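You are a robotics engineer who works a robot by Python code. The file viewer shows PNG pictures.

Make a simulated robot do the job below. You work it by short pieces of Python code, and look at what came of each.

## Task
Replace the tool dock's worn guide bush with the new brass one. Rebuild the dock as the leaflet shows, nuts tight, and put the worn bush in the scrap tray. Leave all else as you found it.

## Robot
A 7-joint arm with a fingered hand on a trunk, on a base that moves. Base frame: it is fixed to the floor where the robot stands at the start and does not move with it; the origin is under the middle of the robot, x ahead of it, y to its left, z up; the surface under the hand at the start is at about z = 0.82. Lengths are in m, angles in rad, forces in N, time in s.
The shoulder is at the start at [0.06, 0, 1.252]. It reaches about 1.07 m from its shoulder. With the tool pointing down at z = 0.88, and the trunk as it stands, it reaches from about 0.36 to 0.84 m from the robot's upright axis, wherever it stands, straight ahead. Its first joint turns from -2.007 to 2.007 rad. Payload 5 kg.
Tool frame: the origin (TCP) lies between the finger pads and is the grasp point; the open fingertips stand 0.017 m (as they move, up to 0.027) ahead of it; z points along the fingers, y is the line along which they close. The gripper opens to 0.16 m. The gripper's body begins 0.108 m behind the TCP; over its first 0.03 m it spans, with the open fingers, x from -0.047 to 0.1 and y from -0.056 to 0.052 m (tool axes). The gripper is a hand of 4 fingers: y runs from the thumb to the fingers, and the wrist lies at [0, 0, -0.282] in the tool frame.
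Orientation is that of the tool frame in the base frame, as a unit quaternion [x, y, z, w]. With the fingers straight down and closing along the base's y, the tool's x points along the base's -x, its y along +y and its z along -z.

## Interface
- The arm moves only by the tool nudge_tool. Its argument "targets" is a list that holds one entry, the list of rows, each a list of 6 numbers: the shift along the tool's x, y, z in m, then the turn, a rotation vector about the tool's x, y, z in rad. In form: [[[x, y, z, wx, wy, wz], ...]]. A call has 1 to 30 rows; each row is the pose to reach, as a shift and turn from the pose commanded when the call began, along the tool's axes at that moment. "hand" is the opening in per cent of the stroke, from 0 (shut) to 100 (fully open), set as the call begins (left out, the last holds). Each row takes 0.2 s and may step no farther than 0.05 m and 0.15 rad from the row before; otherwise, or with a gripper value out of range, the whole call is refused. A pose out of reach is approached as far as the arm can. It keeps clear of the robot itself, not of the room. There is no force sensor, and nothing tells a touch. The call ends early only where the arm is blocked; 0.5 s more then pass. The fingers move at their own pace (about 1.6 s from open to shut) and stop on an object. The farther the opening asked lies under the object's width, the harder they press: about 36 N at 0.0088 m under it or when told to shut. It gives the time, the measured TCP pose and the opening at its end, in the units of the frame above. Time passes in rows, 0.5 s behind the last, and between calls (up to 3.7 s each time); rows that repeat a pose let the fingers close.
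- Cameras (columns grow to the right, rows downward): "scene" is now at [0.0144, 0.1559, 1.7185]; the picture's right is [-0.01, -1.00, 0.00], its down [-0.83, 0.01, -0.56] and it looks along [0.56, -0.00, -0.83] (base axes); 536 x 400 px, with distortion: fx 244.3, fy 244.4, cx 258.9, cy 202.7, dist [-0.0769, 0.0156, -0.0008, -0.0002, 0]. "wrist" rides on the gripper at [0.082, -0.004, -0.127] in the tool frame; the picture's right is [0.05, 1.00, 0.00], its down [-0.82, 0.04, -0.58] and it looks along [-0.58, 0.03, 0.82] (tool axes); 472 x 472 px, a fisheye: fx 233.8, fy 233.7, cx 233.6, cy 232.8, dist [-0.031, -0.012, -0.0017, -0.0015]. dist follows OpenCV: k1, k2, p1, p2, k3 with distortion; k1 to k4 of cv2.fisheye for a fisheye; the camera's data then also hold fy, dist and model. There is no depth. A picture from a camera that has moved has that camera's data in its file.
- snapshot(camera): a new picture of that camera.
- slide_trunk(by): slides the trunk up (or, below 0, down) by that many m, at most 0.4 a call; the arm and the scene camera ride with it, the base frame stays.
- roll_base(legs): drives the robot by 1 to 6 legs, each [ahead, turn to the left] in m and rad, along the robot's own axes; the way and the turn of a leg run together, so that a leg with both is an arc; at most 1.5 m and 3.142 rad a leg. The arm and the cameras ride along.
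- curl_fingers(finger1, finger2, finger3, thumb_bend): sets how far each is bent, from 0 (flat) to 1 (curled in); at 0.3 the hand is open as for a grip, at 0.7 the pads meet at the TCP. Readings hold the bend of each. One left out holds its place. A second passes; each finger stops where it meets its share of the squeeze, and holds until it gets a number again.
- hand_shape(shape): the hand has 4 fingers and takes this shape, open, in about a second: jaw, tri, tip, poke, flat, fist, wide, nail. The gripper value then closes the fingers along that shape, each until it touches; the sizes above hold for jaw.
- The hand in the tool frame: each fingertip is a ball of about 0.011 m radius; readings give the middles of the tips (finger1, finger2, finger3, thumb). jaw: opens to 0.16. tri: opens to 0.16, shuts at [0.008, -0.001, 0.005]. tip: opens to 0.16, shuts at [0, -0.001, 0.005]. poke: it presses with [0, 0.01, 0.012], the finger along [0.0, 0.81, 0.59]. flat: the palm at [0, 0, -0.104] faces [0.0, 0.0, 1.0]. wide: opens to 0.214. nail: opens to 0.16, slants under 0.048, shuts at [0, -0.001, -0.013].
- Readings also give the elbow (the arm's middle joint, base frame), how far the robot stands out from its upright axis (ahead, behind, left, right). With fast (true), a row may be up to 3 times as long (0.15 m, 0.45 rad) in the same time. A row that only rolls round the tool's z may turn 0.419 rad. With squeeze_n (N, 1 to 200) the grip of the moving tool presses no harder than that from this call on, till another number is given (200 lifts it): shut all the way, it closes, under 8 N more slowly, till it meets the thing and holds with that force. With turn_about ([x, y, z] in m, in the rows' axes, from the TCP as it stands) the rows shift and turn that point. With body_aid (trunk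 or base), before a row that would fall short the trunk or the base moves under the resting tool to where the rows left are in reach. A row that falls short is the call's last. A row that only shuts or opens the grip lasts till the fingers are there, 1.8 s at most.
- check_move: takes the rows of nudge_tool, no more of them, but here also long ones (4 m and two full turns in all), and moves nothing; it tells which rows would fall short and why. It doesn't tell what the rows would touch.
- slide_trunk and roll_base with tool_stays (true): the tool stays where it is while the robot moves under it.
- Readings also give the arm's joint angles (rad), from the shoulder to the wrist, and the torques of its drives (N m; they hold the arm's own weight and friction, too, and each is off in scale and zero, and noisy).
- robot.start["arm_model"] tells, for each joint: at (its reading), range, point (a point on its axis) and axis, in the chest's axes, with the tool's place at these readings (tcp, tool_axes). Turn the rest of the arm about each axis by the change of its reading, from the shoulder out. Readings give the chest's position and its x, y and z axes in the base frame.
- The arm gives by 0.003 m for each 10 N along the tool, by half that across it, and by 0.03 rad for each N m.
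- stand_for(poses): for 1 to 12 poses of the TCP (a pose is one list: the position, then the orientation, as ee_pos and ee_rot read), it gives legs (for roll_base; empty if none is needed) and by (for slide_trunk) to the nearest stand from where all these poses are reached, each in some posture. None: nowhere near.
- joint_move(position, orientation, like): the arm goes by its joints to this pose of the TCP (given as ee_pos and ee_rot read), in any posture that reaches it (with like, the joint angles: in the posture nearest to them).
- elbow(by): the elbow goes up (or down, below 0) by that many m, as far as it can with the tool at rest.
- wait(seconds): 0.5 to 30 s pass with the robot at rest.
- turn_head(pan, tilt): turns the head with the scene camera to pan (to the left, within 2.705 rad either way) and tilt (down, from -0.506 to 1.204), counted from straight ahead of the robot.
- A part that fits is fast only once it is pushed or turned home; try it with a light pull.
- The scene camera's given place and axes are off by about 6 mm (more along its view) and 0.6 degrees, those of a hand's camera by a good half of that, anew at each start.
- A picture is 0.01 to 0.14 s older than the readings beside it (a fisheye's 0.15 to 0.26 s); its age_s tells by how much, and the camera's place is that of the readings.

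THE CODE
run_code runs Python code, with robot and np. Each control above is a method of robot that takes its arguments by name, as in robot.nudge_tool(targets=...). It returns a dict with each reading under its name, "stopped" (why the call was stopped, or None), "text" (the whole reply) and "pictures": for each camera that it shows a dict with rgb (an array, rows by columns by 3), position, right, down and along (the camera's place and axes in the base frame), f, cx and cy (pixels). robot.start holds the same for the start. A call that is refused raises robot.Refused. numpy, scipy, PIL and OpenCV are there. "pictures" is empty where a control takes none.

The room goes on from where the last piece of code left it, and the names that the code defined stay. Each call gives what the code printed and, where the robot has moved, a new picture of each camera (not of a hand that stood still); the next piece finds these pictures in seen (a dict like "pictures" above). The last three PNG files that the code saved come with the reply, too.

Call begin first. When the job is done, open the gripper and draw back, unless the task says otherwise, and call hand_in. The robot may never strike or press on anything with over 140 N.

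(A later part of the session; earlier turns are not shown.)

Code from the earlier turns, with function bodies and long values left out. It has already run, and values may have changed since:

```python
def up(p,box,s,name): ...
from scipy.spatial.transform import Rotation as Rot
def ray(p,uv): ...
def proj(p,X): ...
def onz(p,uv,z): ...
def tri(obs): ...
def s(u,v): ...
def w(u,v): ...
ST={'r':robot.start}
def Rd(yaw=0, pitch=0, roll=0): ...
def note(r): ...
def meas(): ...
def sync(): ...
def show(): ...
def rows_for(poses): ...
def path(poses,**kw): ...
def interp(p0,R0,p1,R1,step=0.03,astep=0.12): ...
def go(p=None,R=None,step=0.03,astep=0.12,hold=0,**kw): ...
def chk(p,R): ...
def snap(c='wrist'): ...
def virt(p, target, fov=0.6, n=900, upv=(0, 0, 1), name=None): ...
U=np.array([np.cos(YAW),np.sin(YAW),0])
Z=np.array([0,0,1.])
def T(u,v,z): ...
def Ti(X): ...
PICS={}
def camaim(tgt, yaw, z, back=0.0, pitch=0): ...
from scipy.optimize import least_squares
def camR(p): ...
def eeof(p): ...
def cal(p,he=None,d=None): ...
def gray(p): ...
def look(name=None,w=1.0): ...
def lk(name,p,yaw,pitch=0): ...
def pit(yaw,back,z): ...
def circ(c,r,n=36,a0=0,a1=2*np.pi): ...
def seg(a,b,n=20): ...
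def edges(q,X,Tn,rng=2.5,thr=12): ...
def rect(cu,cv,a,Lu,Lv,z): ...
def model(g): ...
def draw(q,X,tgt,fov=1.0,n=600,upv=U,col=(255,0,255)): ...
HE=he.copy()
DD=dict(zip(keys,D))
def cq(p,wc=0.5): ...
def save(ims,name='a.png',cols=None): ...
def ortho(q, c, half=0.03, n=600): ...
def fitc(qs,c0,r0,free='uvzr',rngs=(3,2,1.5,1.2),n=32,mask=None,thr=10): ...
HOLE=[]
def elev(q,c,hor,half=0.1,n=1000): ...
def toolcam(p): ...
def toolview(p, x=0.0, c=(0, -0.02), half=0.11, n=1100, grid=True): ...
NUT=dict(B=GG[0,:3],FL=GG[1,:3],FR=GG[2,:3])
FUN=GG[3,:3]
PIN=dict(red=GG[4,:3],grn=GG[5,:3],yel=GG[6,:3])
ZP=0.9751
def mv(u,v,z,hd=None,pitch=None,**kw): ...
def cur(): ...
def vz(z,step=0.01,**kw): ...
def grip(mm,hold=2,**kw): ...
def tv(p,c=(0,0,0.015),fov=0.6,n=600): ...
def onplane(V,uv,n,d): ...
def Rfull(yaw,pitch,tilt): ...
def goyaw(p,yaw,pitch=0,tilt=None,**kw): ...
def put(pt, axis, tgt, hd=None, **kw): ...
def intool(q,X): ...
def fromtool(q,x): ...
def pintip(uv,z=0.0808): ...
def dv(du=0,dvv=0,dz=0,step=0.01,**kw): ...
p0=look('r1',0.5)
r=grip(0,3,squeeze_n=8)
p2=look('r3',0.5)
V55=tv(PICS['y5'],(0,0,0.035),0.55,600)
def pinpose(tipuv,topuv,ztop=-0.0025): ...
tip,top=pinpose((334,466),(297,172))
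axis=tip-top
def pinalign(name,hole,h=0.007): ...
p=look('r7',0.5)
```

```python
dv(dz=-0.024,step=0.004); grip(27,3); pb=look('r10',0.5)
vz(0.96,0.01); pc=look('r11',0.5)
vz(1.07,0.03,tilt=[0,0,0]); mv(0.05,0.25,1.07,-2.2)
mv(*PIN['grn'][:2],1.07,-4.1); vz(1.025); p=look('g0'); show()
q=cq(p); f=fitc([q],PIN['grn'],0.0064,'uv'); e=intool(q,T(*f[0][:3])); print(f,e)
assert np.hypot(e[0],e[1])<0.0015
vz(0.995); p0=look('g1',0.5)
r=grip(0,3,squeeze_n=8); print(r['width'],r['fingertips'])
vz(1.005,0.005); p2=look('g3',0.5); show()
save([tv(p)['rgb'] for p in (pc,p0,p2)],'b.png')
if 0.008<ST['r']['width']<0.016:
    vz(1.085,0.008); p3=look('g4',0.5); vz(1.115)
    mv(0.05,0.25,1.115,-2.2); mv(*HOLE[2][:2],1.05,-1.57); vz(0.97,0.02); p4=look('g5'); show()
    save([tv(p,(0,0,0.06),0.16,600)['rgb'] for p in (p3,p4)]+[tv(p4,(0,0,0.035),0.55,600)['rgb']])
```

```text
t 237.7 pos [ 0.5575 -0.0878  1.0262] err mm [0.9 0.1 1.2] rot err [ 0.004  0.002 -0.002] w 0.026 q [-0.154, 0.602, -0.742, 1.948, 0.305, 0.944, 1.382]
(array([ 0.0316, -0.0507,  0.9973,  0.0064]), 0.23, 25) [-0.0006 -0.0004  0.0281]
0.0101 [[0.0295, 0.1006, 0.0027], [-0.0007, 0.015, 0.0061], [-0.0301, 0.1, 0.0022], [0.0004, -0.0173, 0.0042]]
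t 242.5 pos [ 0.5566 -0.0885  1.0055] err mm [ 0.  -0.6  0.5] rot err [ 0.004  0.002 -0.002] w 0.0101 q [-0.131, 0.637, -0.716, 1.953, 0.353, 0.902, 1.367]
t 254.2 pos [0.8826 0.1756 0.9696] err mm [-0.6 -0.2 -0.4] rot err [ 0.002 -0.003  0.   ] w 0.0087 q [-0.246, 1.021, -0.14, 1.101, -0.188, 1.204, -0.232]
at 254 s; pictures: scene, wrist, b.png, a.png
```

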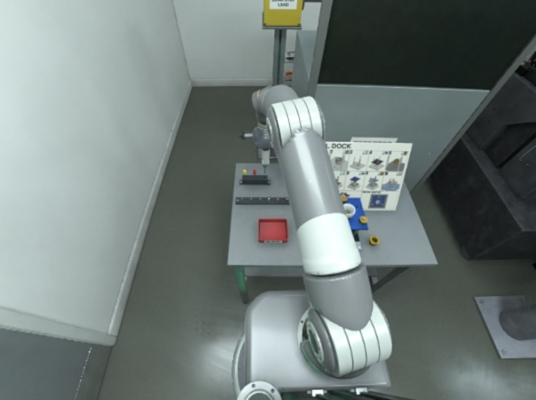

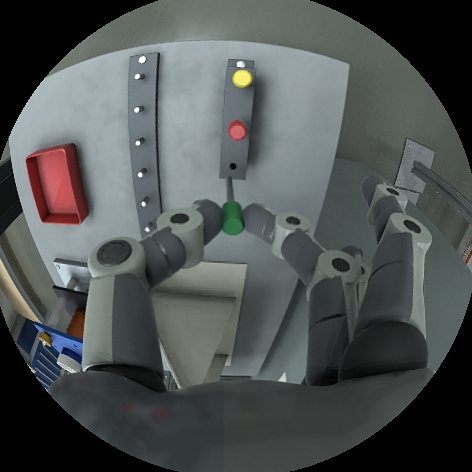

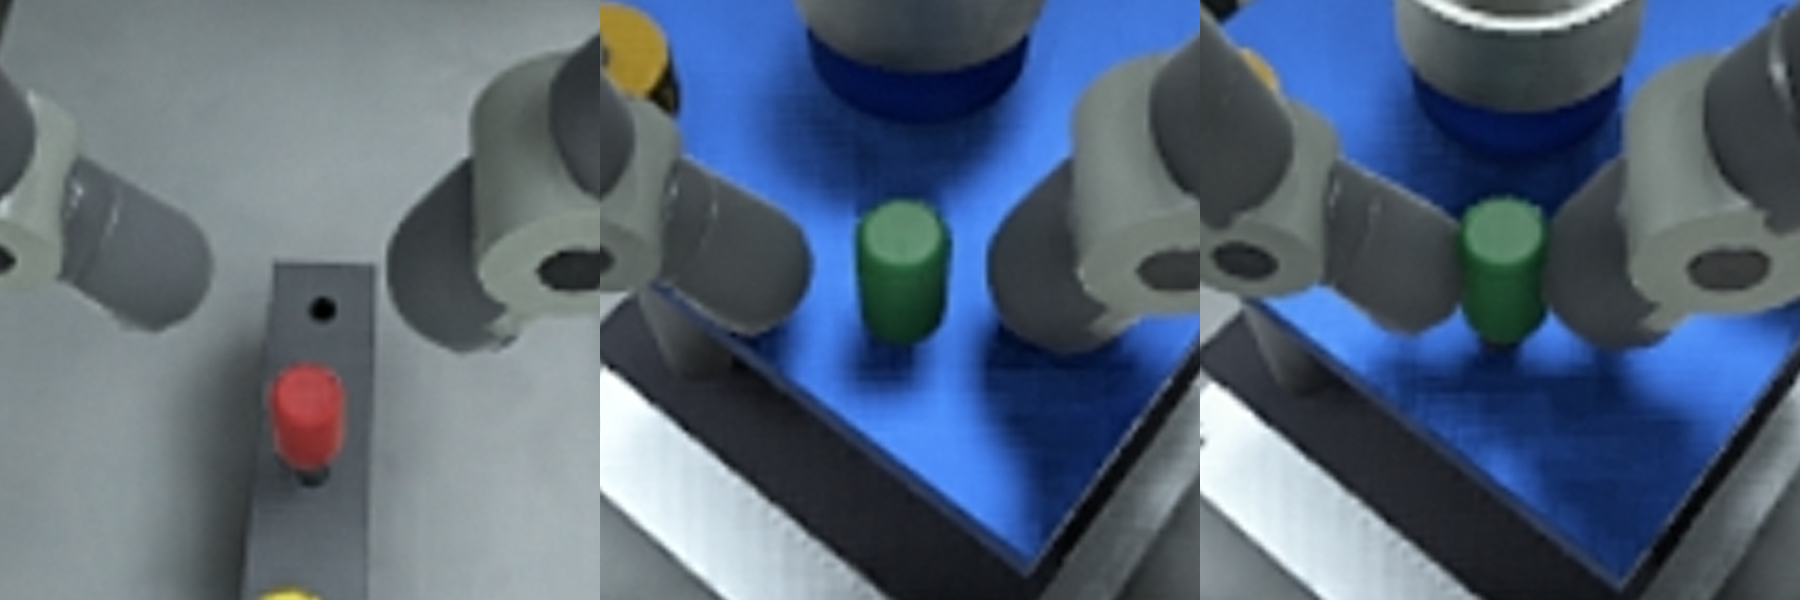

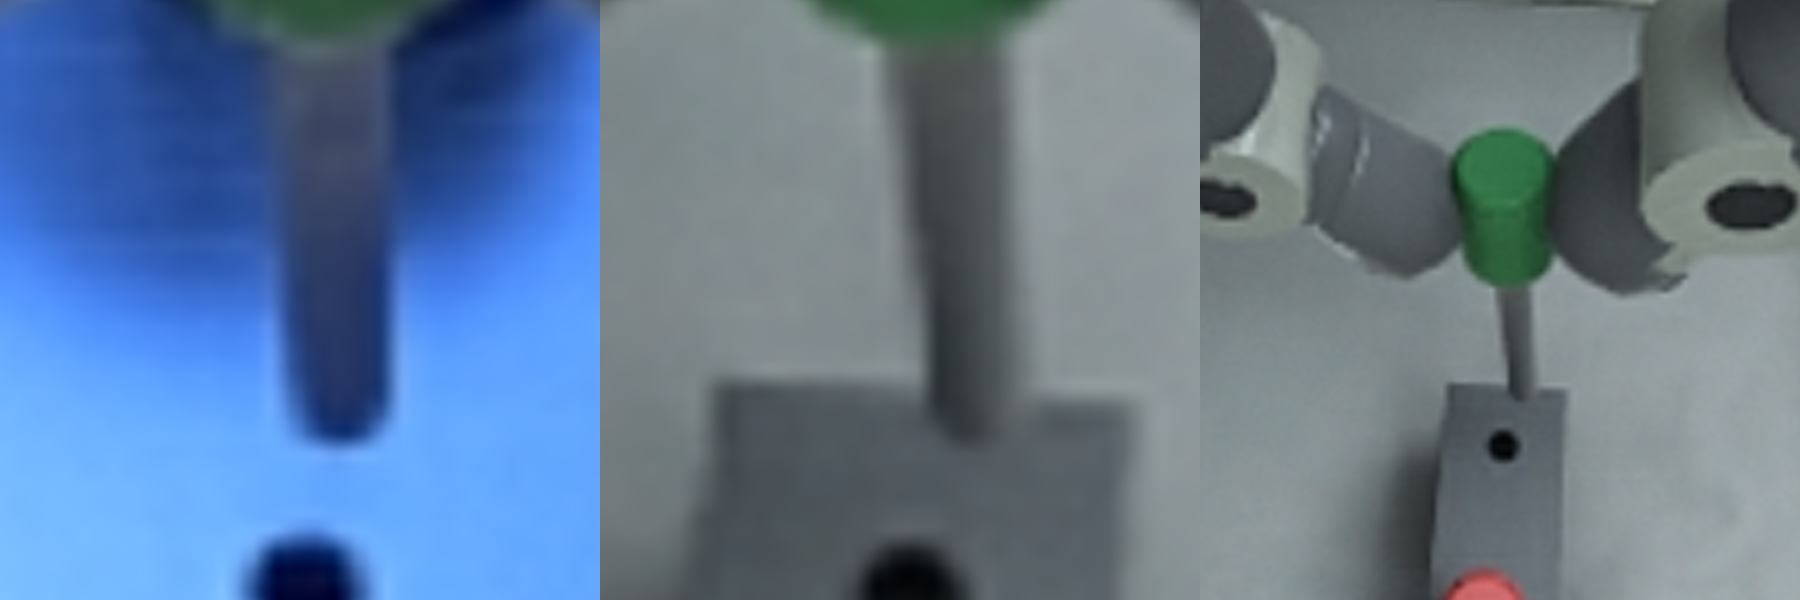

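```python
print('plate hole grn',fitc([cq(PICS['g4'])],np.r_[PIN['grn'][:2],ZP],0.0035,'uvr'))
tip,top=pinpose((379,445),(302,166)); axis=tip-top; print(tip,top)
d=pinalign('g6',HOLE[2],0.012)
```

```text
plate hole grn (array([ 0.0303, -0.0504,  0.9751,  0.0035]), 0.09, 32)
[-0.0018 -0.0048  0.081 ] [-0.0015 -0.0002 -0.0025]
(array([0.2777, 0.289 , 0.8608, 0.0035]), 0.07, 32) [0.2773 0.2885 0.8608 0.0035] [0.2776 0.2888 0.8721] [0.0001 0.0002]
at 256 s; pictures: scene, wrist, a.png
```

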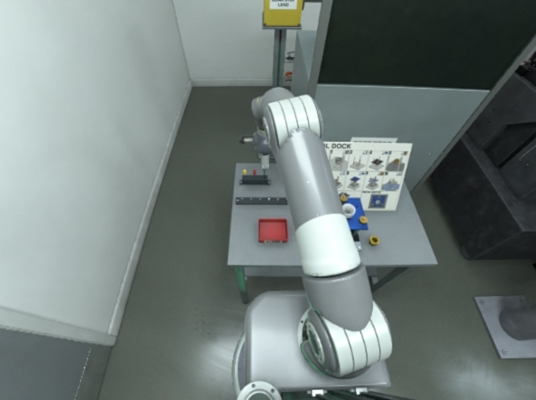

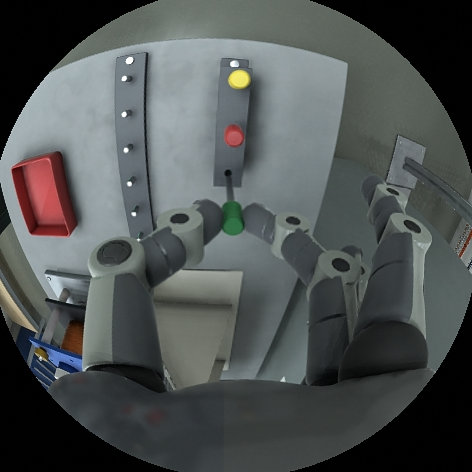

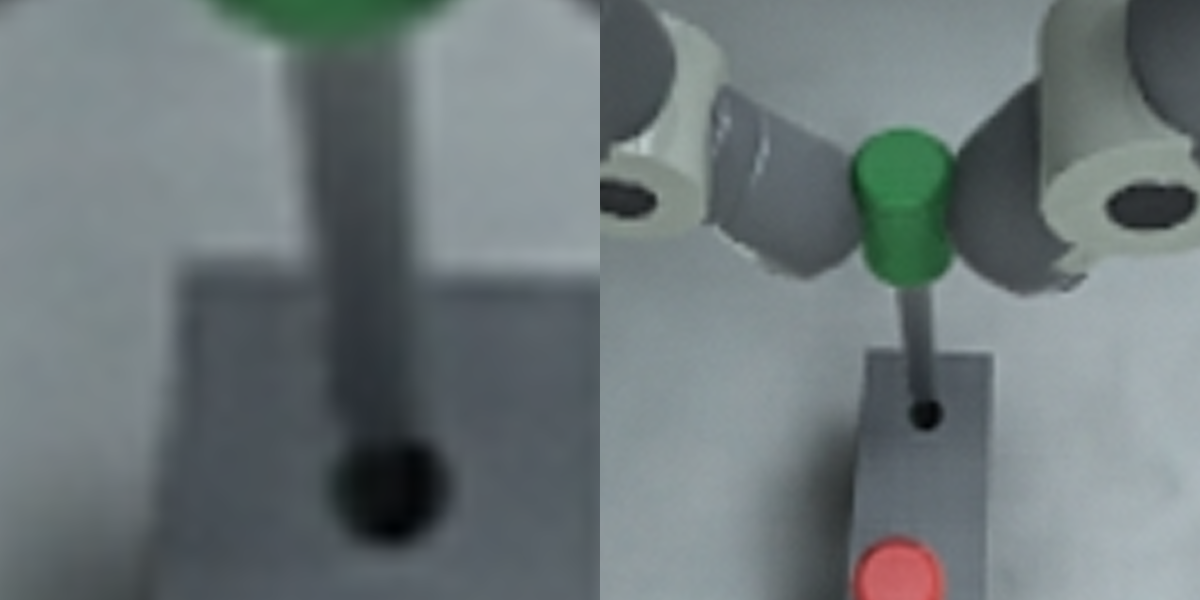

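```python
dv(dz=-0.022,step=0.003); p=look('g7',0.5); show()
save([tv(x,(0,0,0.035),0.55,700)['rgb'] for x in (PICS['g6'],p)])
```

```text
t 258.3 pos [0.8837 0.1778 0.9299] err mm [-0.2  0.6 -2. ] rot err [-0.002 -0.001  0.003] w 0.0087 q [-0.265, 1.04, -0.152, 1.176, -0.115, 1.03, -0.185]
at 258 s; pictures: scene, wrist, a.png
```

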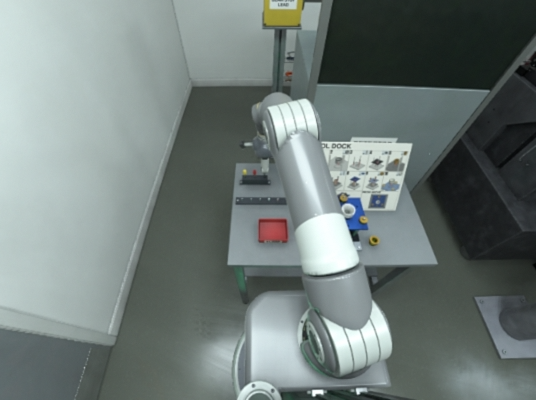

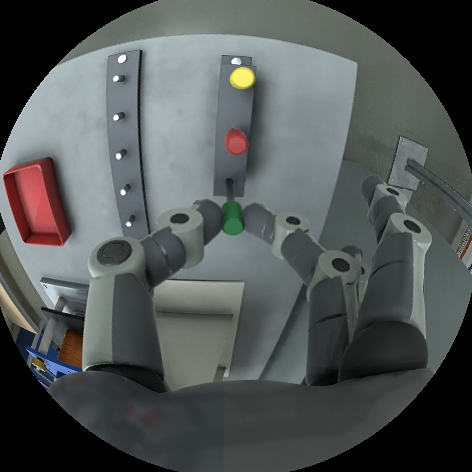

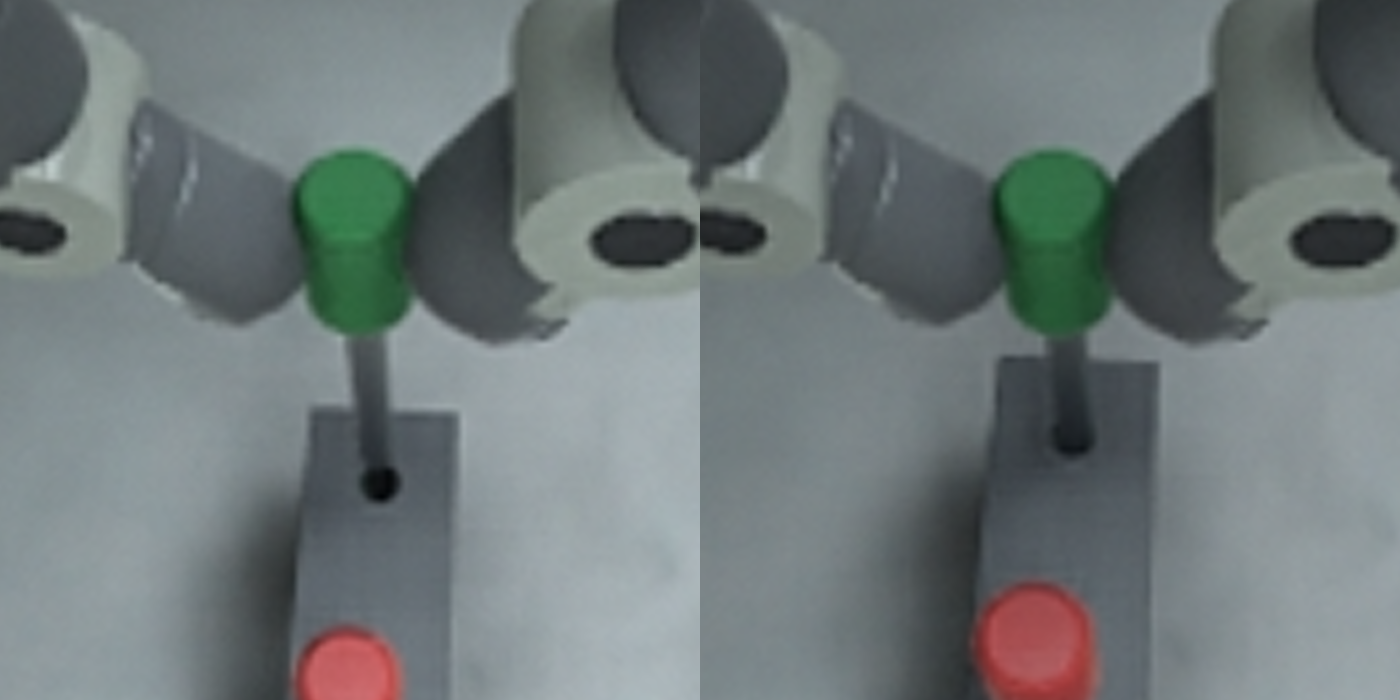

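```python
dv(dz=-0.024,step=0.004); grip(27,3); pb=look('g10',0.5)
vz(0.96,0.01,tilt=[0,0,0]); pc=look('g11',0.5)
vz(1.07,0.03); mv(0.0,0.2,1.07,-0.8); grip(62); mv(*FUN[:2],1.07,0); vz(1.045); p=look('f0'); show()
def fitline(qs,a,b,dirn,rngs=(5,3,2,1.5),n=30):
    # horizontal segment a-b (table frame); free: offsets of both ends along dirn, and z
    a=np.array(a,float); b=np.array(b,float); dirn=np.array(dirn,float); x=np.zeros(3)
    def m(x): return seg(T(*(a+dirn*x[0]+Z*x[2])),T(*(b+dirn*x[1]+Z*x[2])),n)
    for rng in rngs:
        X,Tn=m(x); E=[edges(q,X,Tn,rng,8) for q in qs]
        def res(y):
            X,_=m(y); return np.concatenate([((proj(q,X[ok])-e[ok])*nn[ok]).sum(1) for q,(e,nn,ok) in zip(qs,E)])
        so=least_squares(res,x,loss='cauchy',f_scale=0.3,x_scale=0.001); x=so.x
    return a+dirn*x[0]+Z*x[2],b+dirn*x[1]+Z*x[2],np.median(abs(so.fun)),len(so.fun)
print(Ti(onz(cq(PICS['F']),(161,18),0.82)),Ti(onz(cq(PICS['g5']),(349,64),0.82)),Ti(onz(cq(PICS['r5']),(349,95),0.82)))
qs=[cq(PICS[k]) for k in ['F','g5','r5','y5','B2','B1','g11']]
print(fitline(qs,(-0.1,0.437,0.82),(0.38,0.429,0.82),(0,1,0)))
qs=[cal(PICS[k],HE,DD[k]) for k in ['D2','D8','D11','D4','D7','D3']]
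print(fitc(qs,(-0.004,-0.0005,0.975),0.0095,rngs=(4,3,2,1.5)))
q=cq(p); f=fitc([q],FUN,0.0242,'uv'); print(f,intool(q,T(*f[0][:3])))
save([tv(pc)['rgb'],tv(p,(0,0,0.03),0.9)['rgb'],virt(qs[4],T(*FUN),0.35,600,upv=U)['rgb']])
```

```text
t 273.0 pos [ 0.5357 -0.0299  1.0446] err mm [-0.3 -0.4 -0.4] rot err [0.003 0.004 0.   ] w 0.0622 q [0.34, 0.34, -0.049, 2.107, -0.183, 0.815, -2.19]
[[-0.1288  0.4432  0.82  ]] [[0.4089 0.4295 0.82  ]] [[0.4104 0.4308 0.82  ]]
(array([-0.1   ,  0.4387,  0.8211]), array([0.38  , 0.4304, 0.8211]), np.float64(0.33356853811745274), 162)
(array([-0.0039, -0.0004,  0.9736,  0.0101]), 0.19, 158)
(array([-0.0043,  0.0006,  1.0114,  0.0242]), 0.19, 32) [-0.0001  0.0014  0.0336]
at 273 s; pictures: scene, wrist, a.png
```

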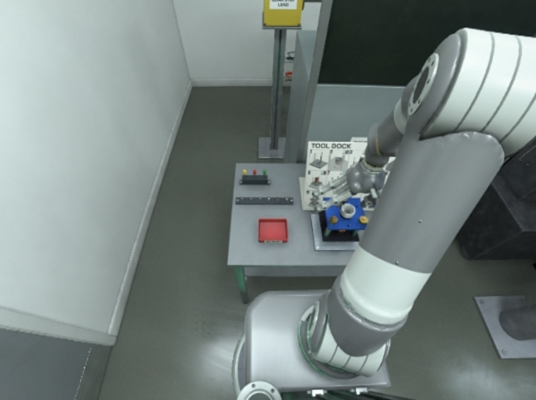

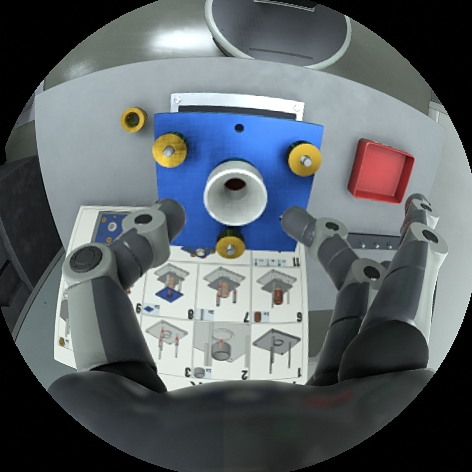

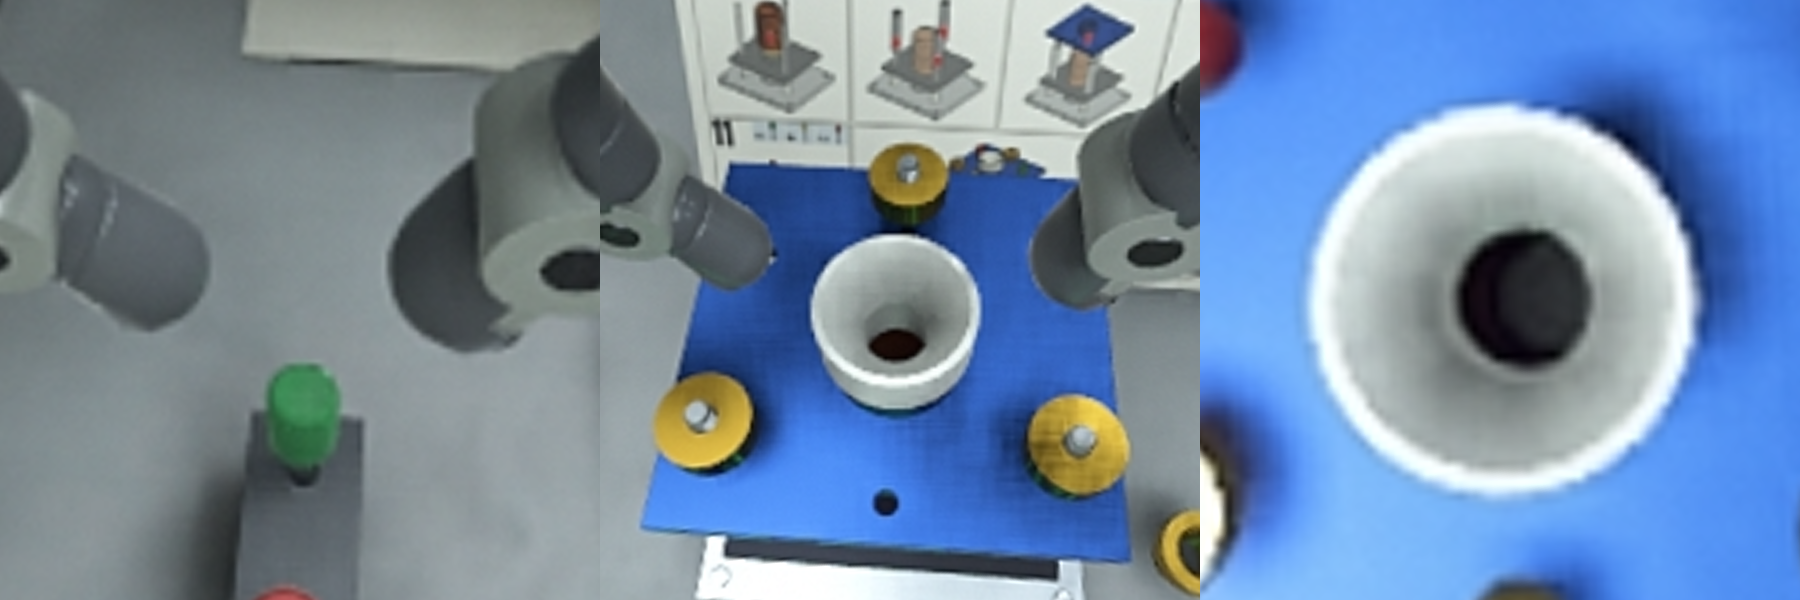

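```python
Vf=tv(p,(0,0,0.03),0.9)
for r_ in (0.0100,0.0107,0.0115): print(r_,fromtool(q,onplane(Vf,(296,328),(1,0,0),-0.0001-r_)))
dv(0,0.0008); vz(1.007); p0=look('f1',0.5)
r=grip(0,3,squeeze_n=10); print(r['width'],r['fingertips'])
vz(1.015,0.004); p2=look('f2',0.5); show()
vz(1.06,0.006); p3=look('f3',0.5)
dv(0.0,0.10,0.01,step=0.03); p4=look('f4',0.5)
save([tv(p,(0,0,0.02),0.8)['rgb'] for p in (p0,p2,p3)])
```

```text
0.01 [0.0054 0.0012 0.9745]
0.0107 [0.0061 0.0013 0.973 ]
0.0115 [0.0069 0.0013 0.9713]
0.0434 [[0.0307, 0.0974, 0.0044], [0.0005, 0.0312, 0.0063], [-0.0293, 0.1019, 0.0018], [-0.0008, -0.0346, 0.0035]]
t 278.7 pos [ 0.536  -0.0285  1.0132] err mm [-0.2  0.2 -1.8] rot err [0.003 0.004 0.   ] w 0.0434 q [0.346, 0.401, -0.04, 2.119, -0.157, 0.728, -2.164]
at 283 s; pictures: scene, wrist, a.png
```

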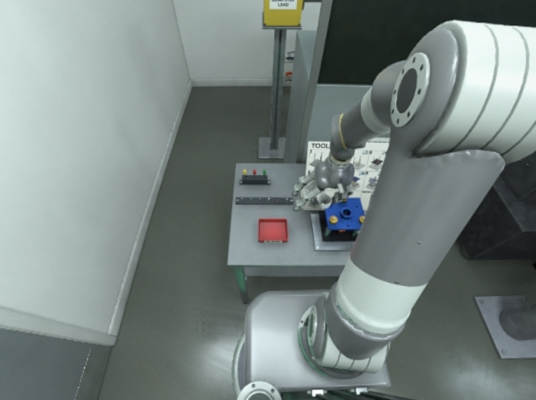

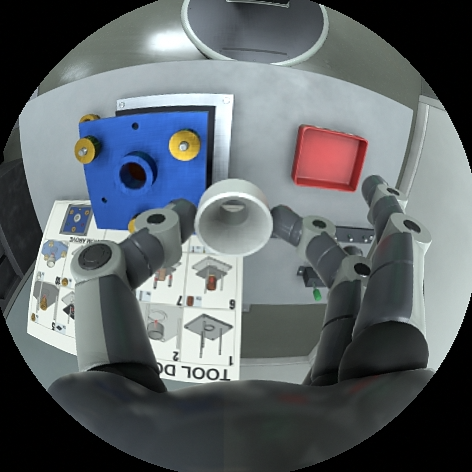

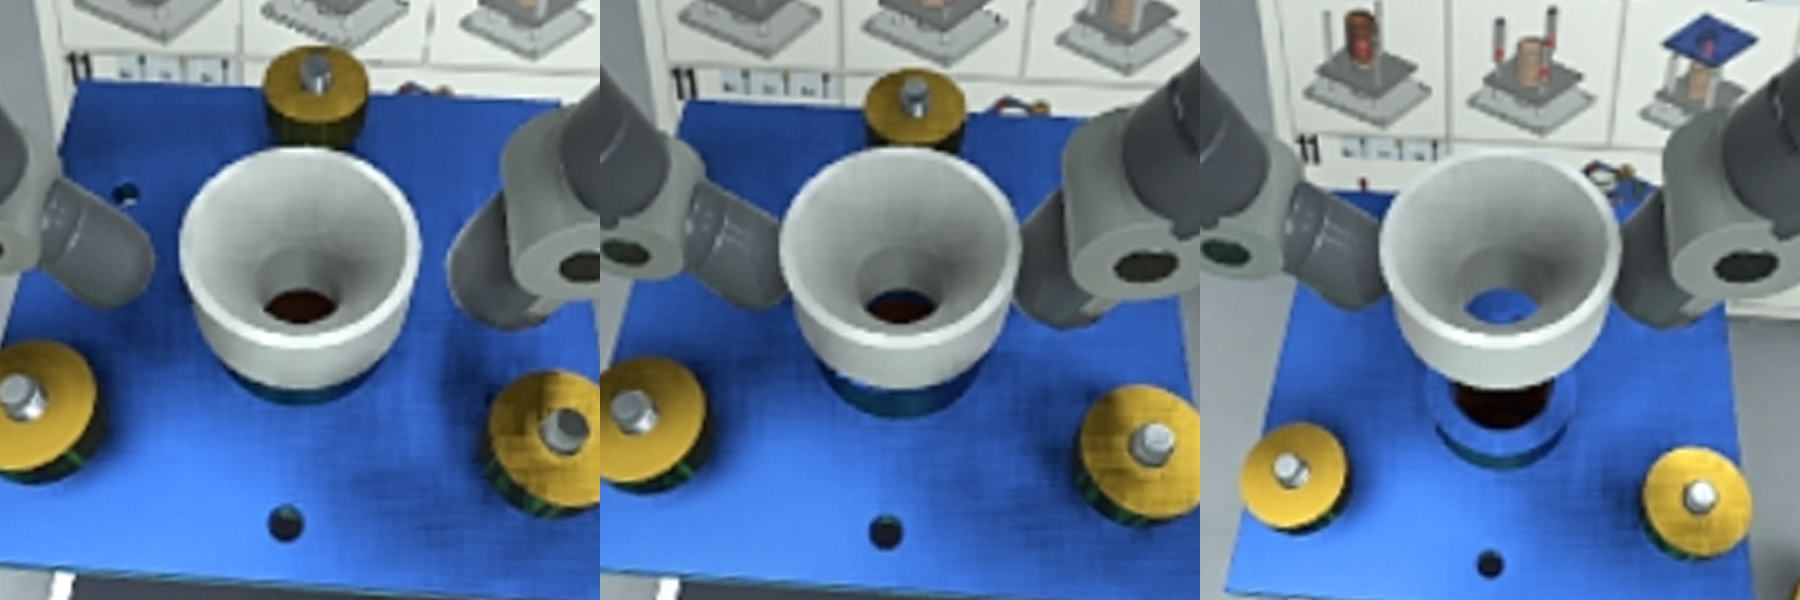

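```python
ZT=0.821
qF=cq(PICS['F']); q4=cq(PICS['f4'])
for a,b in [((222,93),(363,139)),((301,98),(356,192)),((291,181),(292,185)),((219,177),(299,125))]:
    X,e=tri([(qF,a),(q4,b)]); print(Ti(X),e)
print('boss',fitc([cq(PICS['f3']),q4],(-0.004,0,0.989),0.022),fitc([q4],(-0.004,0,0.989),0.015,'uvr'))
mv(-0.095,0.37,1.0,0); vz(0.875,0.02); vz(0.858,0.004); pa=look('f5',0.5); show()
vz(0.855,0.002); pb=look('f6',0.5); show()
vz(0.853,0.002); pc=look('f7',0.5); show()
def rimfit(p,x0,r,free='xyz',n=36,rngs=(3,2,1.5),arc=(0,2*np.pi)):
    # circle in the tool frame; x0 = x,y,z,ax,ay
    q=toolcam(p); x=np.r_[x0,np.zeros(5-len(x0)),r].astype(float); idx=[i for i,ch in enumerate('xyzabr') if ch in free]
    a=np.linspace(*arc,n,endpoint=False)
    def m(x):
        R=Rot.from_rotvec([x[3],x[4],0]); return x[:3]+R.apply(x[5]*np.c_[np.cos(a),np.sin(a),0*a]),R.apply(np.c_[-np.sin(a),np.cos(a),0*a])
    for rng in rngs:
        e,nn,ok=edges(q,*m(x),rng,8)
        def res(y):
            xx=x.copy(); xx[idx]=y; return ((proj(q,m(xx)[0][ok])-e[ok])*nn[ok]).sum(1)
        so=least_squares(res,x[idx],loss='cauchy',f_scale=0.3,x_scale=0.001); x[idx]=so.x
    return x,round(float(np.median(abs(so.fun))),2),len(so.fun)
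for k in ['f1','f3','f5','f6','f7']: print(k,rimfit(PICS[k],(0,0,-0.0045),0.0242,'xyzab'))
save([tv(p,(0,0,0.02),0.8)['rgb'] for p in (pa,pb,pc)])
```

```text
[-0.0382  0.3161  0.8398] [array([-0.3, -0.1]), array([-0.1,  0.2])]
[0.0575 0.32   0.8534] [array([-0.7, -0.2]), array([-0.1,  0.5])]
[0.0627 0.2009 0.8423] [array([-0.6, -0.2]), array([-0.1,  0.5])]
[-0.0389  0.1983  0.838 ] [array([-0.8, -0.2]), array([-0.3,  0.7])]
boss (array([-0.0037,  0.0004,  0.9904,  0.0219]), 0.24, 45) (array([-0.0036, -0.0004,  0.989 ,  0.015 ]), 0.09, 32)
t 288.8 pos [0.5452 0.352  0.8575] err mm [-0.   0.  -0.5] rot err [0.    0.002 0.   ] w 0.0428 q [-0.499, 0.707, 0.066, 2.272, -0.293, 0.195, -0.829]
t 290.0 pos [0.5437 0.3532 0.8532] err mm [-1.5  1.2 -1.8] rot err [0.    0.002 0.   ] w 0.0428 q [-0.504, 0.717, 0.061, 2.271, -0.291, 0.185, -0.824]
t 291.0 pos [0.5438 0.3527 0.8537] err mm [-1.4  0.7  0.7] rot err [0.    0.002 0.   ] w 0.0431 q [-0.504, 0.719, 0.061, 2.271, -0.291, 0.183, -0.824]
f1 (array([-0.0004,  0.0002, -0.0046,  0.0017, -0.0013,  0.0242]), 0.1, 36)
f3 (array([-0.0003,  0.    , -0.0048, -0.0057,  0.002 ,  0.0242]), 0.09, 31)
f5 (array([-0.0006,  0.0002, -0.0046,  0.0071,  0.0062,  0.0242]), 0.08, 36)
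f6 (array([-0.0007,  0.0002, -0.0045,  0.0058,  0.0035,  0.0242]), 0.09, 35)
f7 (array([-0.0007,  0.0001, -0.0047, -0.0007,  0.0061,  0.0242]), 0.1, 35)
at 291 s; pictures: scene, wrist, a.png
```

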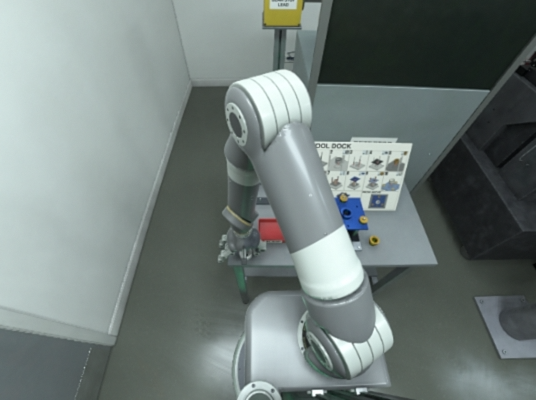

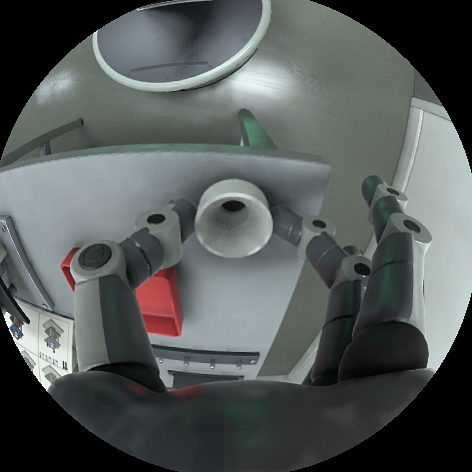

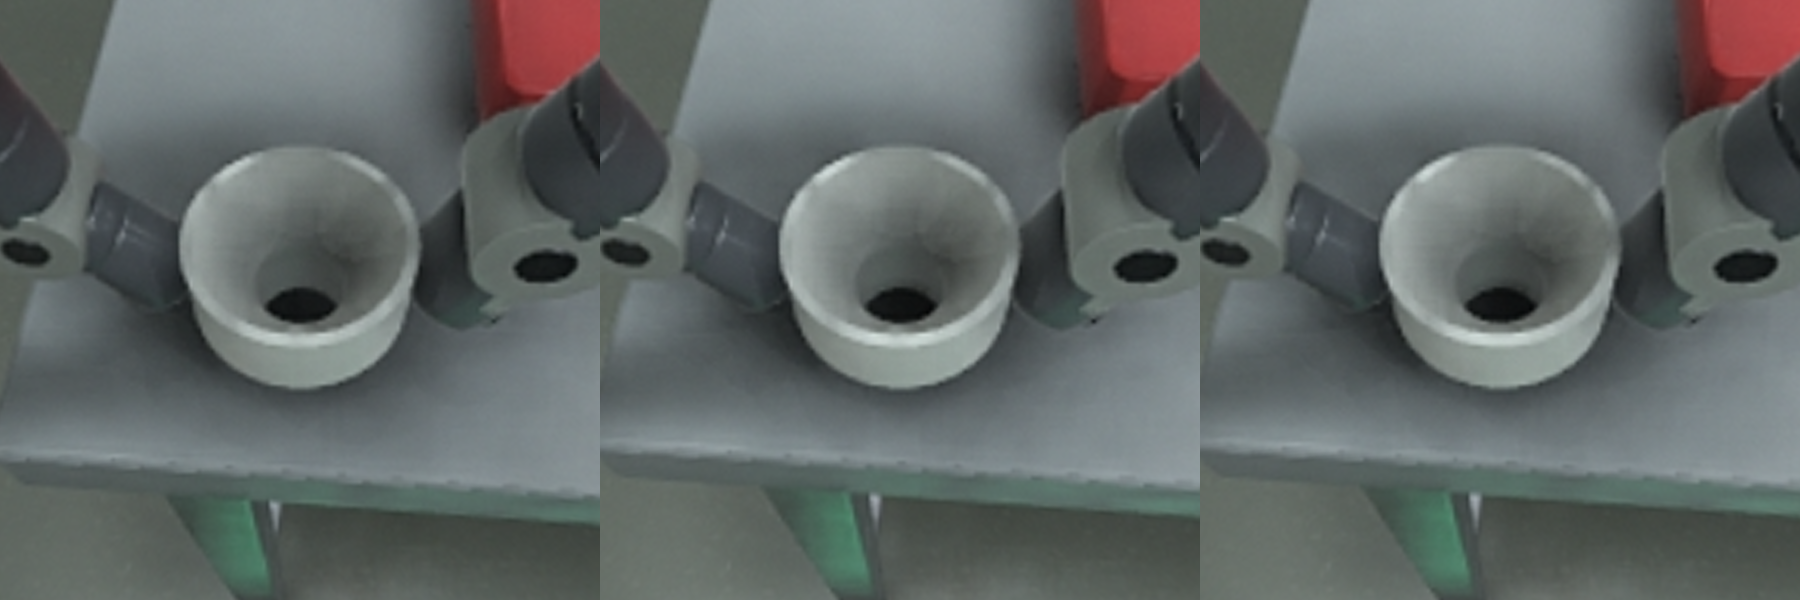

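```python
AM=robot.start['arm_model']
def fk(r):
    q=np.array(r['joint angles'] if isinstance(r,dict) else r); R=Rot.identity(); t=np.zeros(3); axs=[];pts=[]
    for i in range(7):
        a=np.array(AM['axis'][i]); a=a/np.linalg.norm(a); c=np.array(AM['point'][i]); Ri=Rot.from_rotvec(a*(q[i]-AM['at'][i]))
        axs.append(R.apply(a)); pts.append(R.apply(c)+t)
        t=R.apply(c-Ri.apply(c))+t; R=R*Ri
    p=R.apply(AM['tcp'])+t; Rt=R*Rot.from_matrix(np.array(AM['tool_axes']).T)
    J=np.array([np.r_[np.cross(a,p-c),a] for a,c in zip(axs,pts)]).T
    return p,Rt,J
for k in ['f5','f6','f7']: print(k,fk(PICS[k]['q'])[0],PICS[k]['cmd'][0][2])
print(ST['r']['joint torques'])
vz(0.8545); print(fk(ST['r'])[0],ST['r']['joint torques'])
grip(62,3); pa=look('f8',0.5); print(fk(ST['r'])[0],ST['r']['joint torques'])
print(rimfit(pa,(0,0,-0.0045),0.0242,'xyzab'))
vz(0.90,0.01); pb=look('f9',0.5)
FUNP=fitc([cq(pa),cq(pb)],(-0.095,0.37,0.859),0.0242,'uvz'); print(FUNP)
vz(1.05,0.03); grip(40); mv(*NUT['FL'][:2],1.05,0); vz(1.025); p=look('n0'); q=cq(p); f=fitc([q],NUT['FL'],0.014,'uv'); print(f,intool(q,T(*f[0][:3])))
save([tv(x,(0,0,0.02),0.8)['rgb'] for x in (pa,pb,p)])
```

```text
f5 [ 0.3847  0.205  -0.3941] 0.858
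f6 [ 0.3839  0.2044 -0.3979] 0.855
f7 [ 0.3836  0.2044 -0.3987] 0.853
[-0.2, -20.35, -1.13, -3.65, 0.07, 0.03, 0.0]
[ 0.3834  0.2054 -0.3979] [-0.87, -19.82, -0.32, -3.62, 0.01, 0.22, 0.1]
[ 0.3836  0.2041 -0.3979] [-0.23, -20.56, 0.33, -3.29, -0.03, 0.06, 0.02]
(array([-0.0008,  0.0002, -0.0037, -0.0037,  0.0002,  0.0242]), 0.07, 35)
(array([-0.0942,  0.3706,  0.858 ,  0.0242]), 0.24, 53)
(array([-0.0344,  0.0547,  0.9931,  0.014 ]), 0.12, 32) [0.0003 0.0008 0.0317]
at 304 s; pictures: scene, wrist, a.png
```

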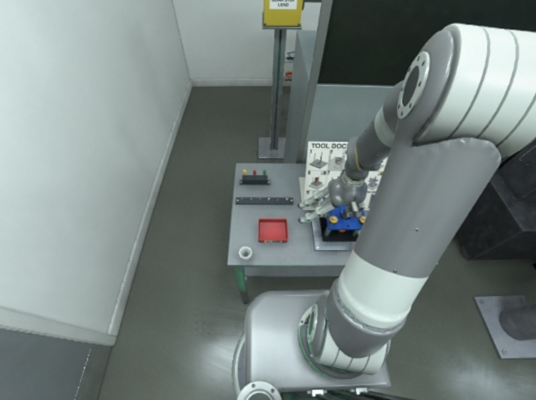

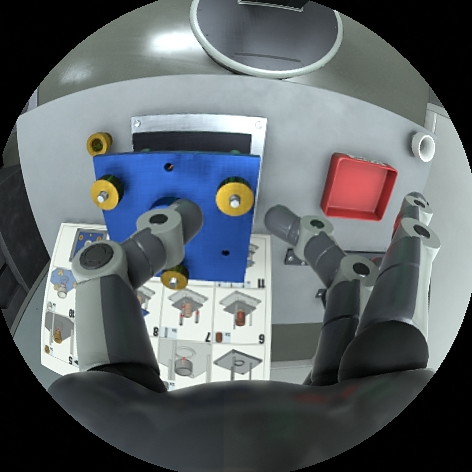

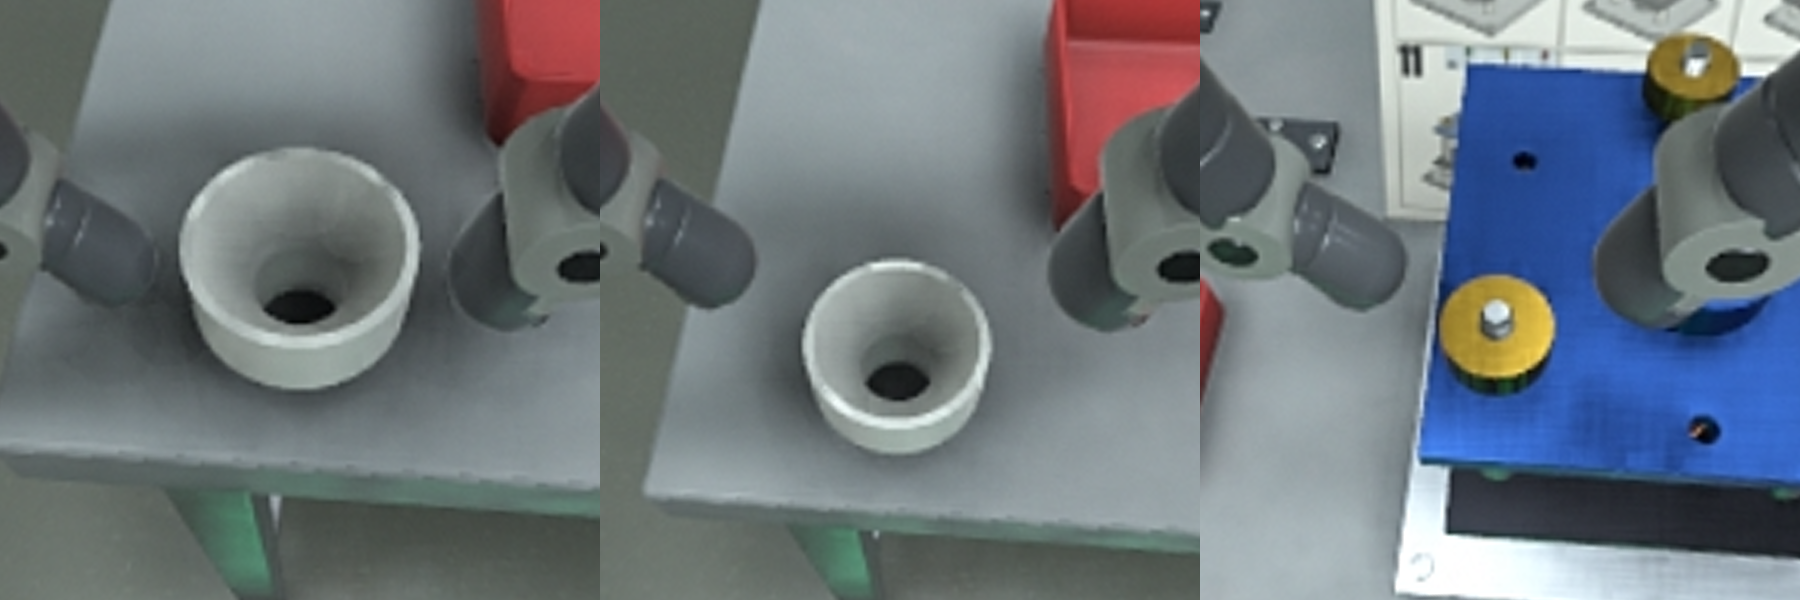

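```python
def rd():
    r=ST['r']; print('  t',r['time'],'w',r['width'],'bend',r['bend'],'tips',r['fingertips'],'tau',r['joint torques'])
mv(*NUT['FL'][:2],1.025,-4.75); p=look('n1'); show()
q=cq(p); f=fitc([q],NUT['FL'],0.014,'uv'); print(f,intool(q,T(*f[0][:3])))
grip(37); vz(0.994,0.006); p0=look('n2',0.5); print(rimfit(p0,(0,0,0.001),0.014,'xyz')); rd()
grip(0,3,squeeze_n=25); rd(); p1=look('n3',0.5); rd(); print(rimfit(p1,(0,0,0.001),0.014,'xyz'))
save([tv(x,(0,0,0.01),0.7)['rgb'] for x in (p0,p1)])
```

```text
t 312.8 pos [0.5216 0.0314 1.0244] err mm [ 0.3  0.3 -0.6] rot err [-0.    -0.003  0.   ] w 0.0407 q [-0.735, 0.625, -1.183, 2.26, 0.59, 0.951, 1.902]
(array([-0.0347,  0.0546,  0.9931,  0.014 ]), 0.2, 32) [-0.0004  0.0006  0.0318]
(array([-0.0005,  0.0005, -0.0008,  0.    ,  0.    ,  0.014 ]), 0.09, 36)
  t 316.0 w 0.0362 bend [0.01, 0.61, 0.01, 0.61] tips [[0.0301, 0.125, -0.0146], [0.0006, 0.0285, 0.0063], [-0.0298, 0.1248, -0.0155], [-0.0004, -0.0308, 0.0033]] tau [-0.78, -14.61, -7.87, -5.96, -0.19, 0.23, 0.15]
  t 317.7 w 0.0167 bend [0.17, 0.67, 0.17, 0.66] tips [[0.0305, 0.107, -0.0026], [0.0002, 0.0175, 0.0049], [-0.0301, 0.1064, -0.0018], [0.0, -0.0183, 0.0031]] tau [-2.5, -15.86, -4.81, -4.78, 0.23, 2.0, -0.08]
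  t 318.2 w 0.0167 bend [0.25, 0.67, 0.25, 0.66] tips [[0.0298, 0.0971, 0.0028], [0.0002, 0.0175, 0.0049], [-0.0305, 0.0974, 0.0039], [0.0, -0.0183, 0.0031]] tau [-2.53, -16.5, -5.22, -4.9, 0.4, 1.87, 0.04]
(array([0.0015, 0.0004, 0.0002, 0.    , 0.    , 0.014 ]), 0.14, 12)
at 318 s; pictures: scene, wrist, a.png
```

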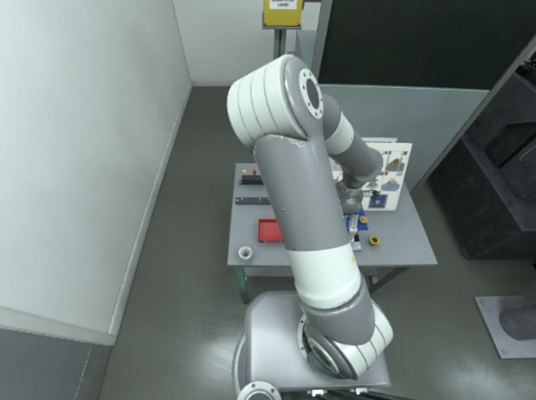

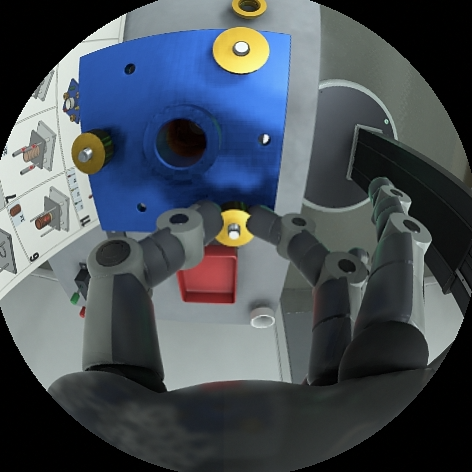

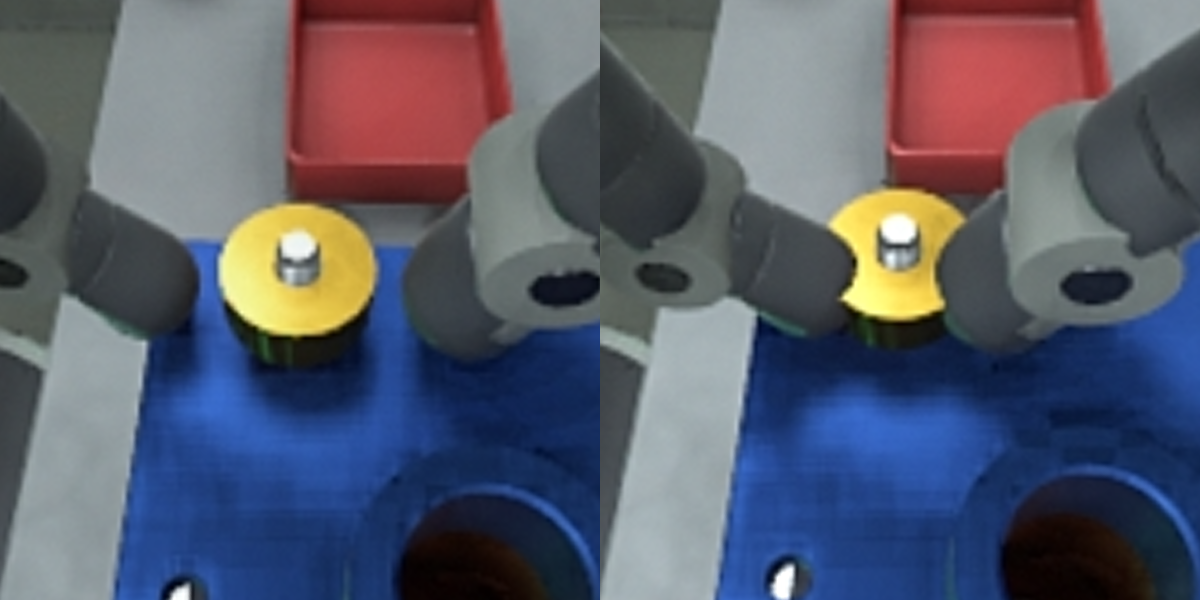

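```python
def wrench(r,tau0):
    p,Rt,J=fk(r); dt=np.array(r['joint torques'])-np.array(tau0)
    sig=np.array([.4,.5,.4,.3,.1,.12,.07]); W=J.T/sig[:,None]
    A=np.vstack([W,np.diag([0,0,0,1/.2,1/.2,0])]); x=np.linalg.lstsq(A,np.r_[dt/sig,np.zeros(6)],rcond=None)[0]
    return np.round(Rt.inv().apply(x[:3]),1),np.round(Rt.inv().apply(x[3:]),2)  # what the hand exerts, tool axes
tau0=[-0.78,-14.61,-7.87,-5.96,-0.19,0.23,0.15]
note(robot.wait(seconds=1)); rd(); print(wrench(ST['r'],tau0)); show()
pa=look('n4',0)
a,b=fk(PICS['n2']['q']),fk(ST['r']); print('moved (tool)',a[1].inv().apply(b[0]-a[0]),(a[1].inv()*b[1]).as_rotvec())
grip(37,3); rd(); pb=look('n5',0.5); print(rimfit(pb,(0,0,-0.001),0.014,'xyz'))
save([tv(x,(0,0,0.005),0.4)['rgb'] for x in (p0,pa,pb)])
```

```text
t 319.2 w 0.0167 bend [0.27, 0.67, 0.27, 0.66] tips [[0.0296, 0.0951, 0.0048], [0.0002, 0.0175, 0.0049], [-0.0302, 0.0941, 0.0051], [0.0, -0.0183, 0.0031]] tau [-3.29, -16.28, -4.38, -5.82, 0.43, 2.0, 0.09]
(array([-7.4,  0.1, -0.6]), array([-0.03, -0.05, -0.06]))
t 319.2 pos [0.5213 0.0283 0.9929] err mm [ 0.  -2.8 -1.1] rot err [-0.003  0.    -0.001] w 0.0167 q [-0.658, 0.679, -1.093, 2.267, 0.7, 0.89, 1.848]
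moved (tool) [0.0021 0.0003 0.0006] [-0.0027  0.0037  0.0004]
  t 320.9 w 0.0373 bend [0.02, 0.6, 0.01, 0.61] tips [[0.0297, 0.1228, -0.0139], [-0.0004, 0.0297, 0.007], [-0.0298, 0.1242, -0.0138], [-0.0002, -0.0312, 0.0042]] tau [-0.09, -15.08, -7.52, -7.09, 0.03, 0.19, 0.07]
(array([ 0.    ,  0.0004, -0.0012,  0.    ,  0.    ,  0.014 ]), 0.13, 36)
at 321 s; pictures: scene, wrist, a.png
```

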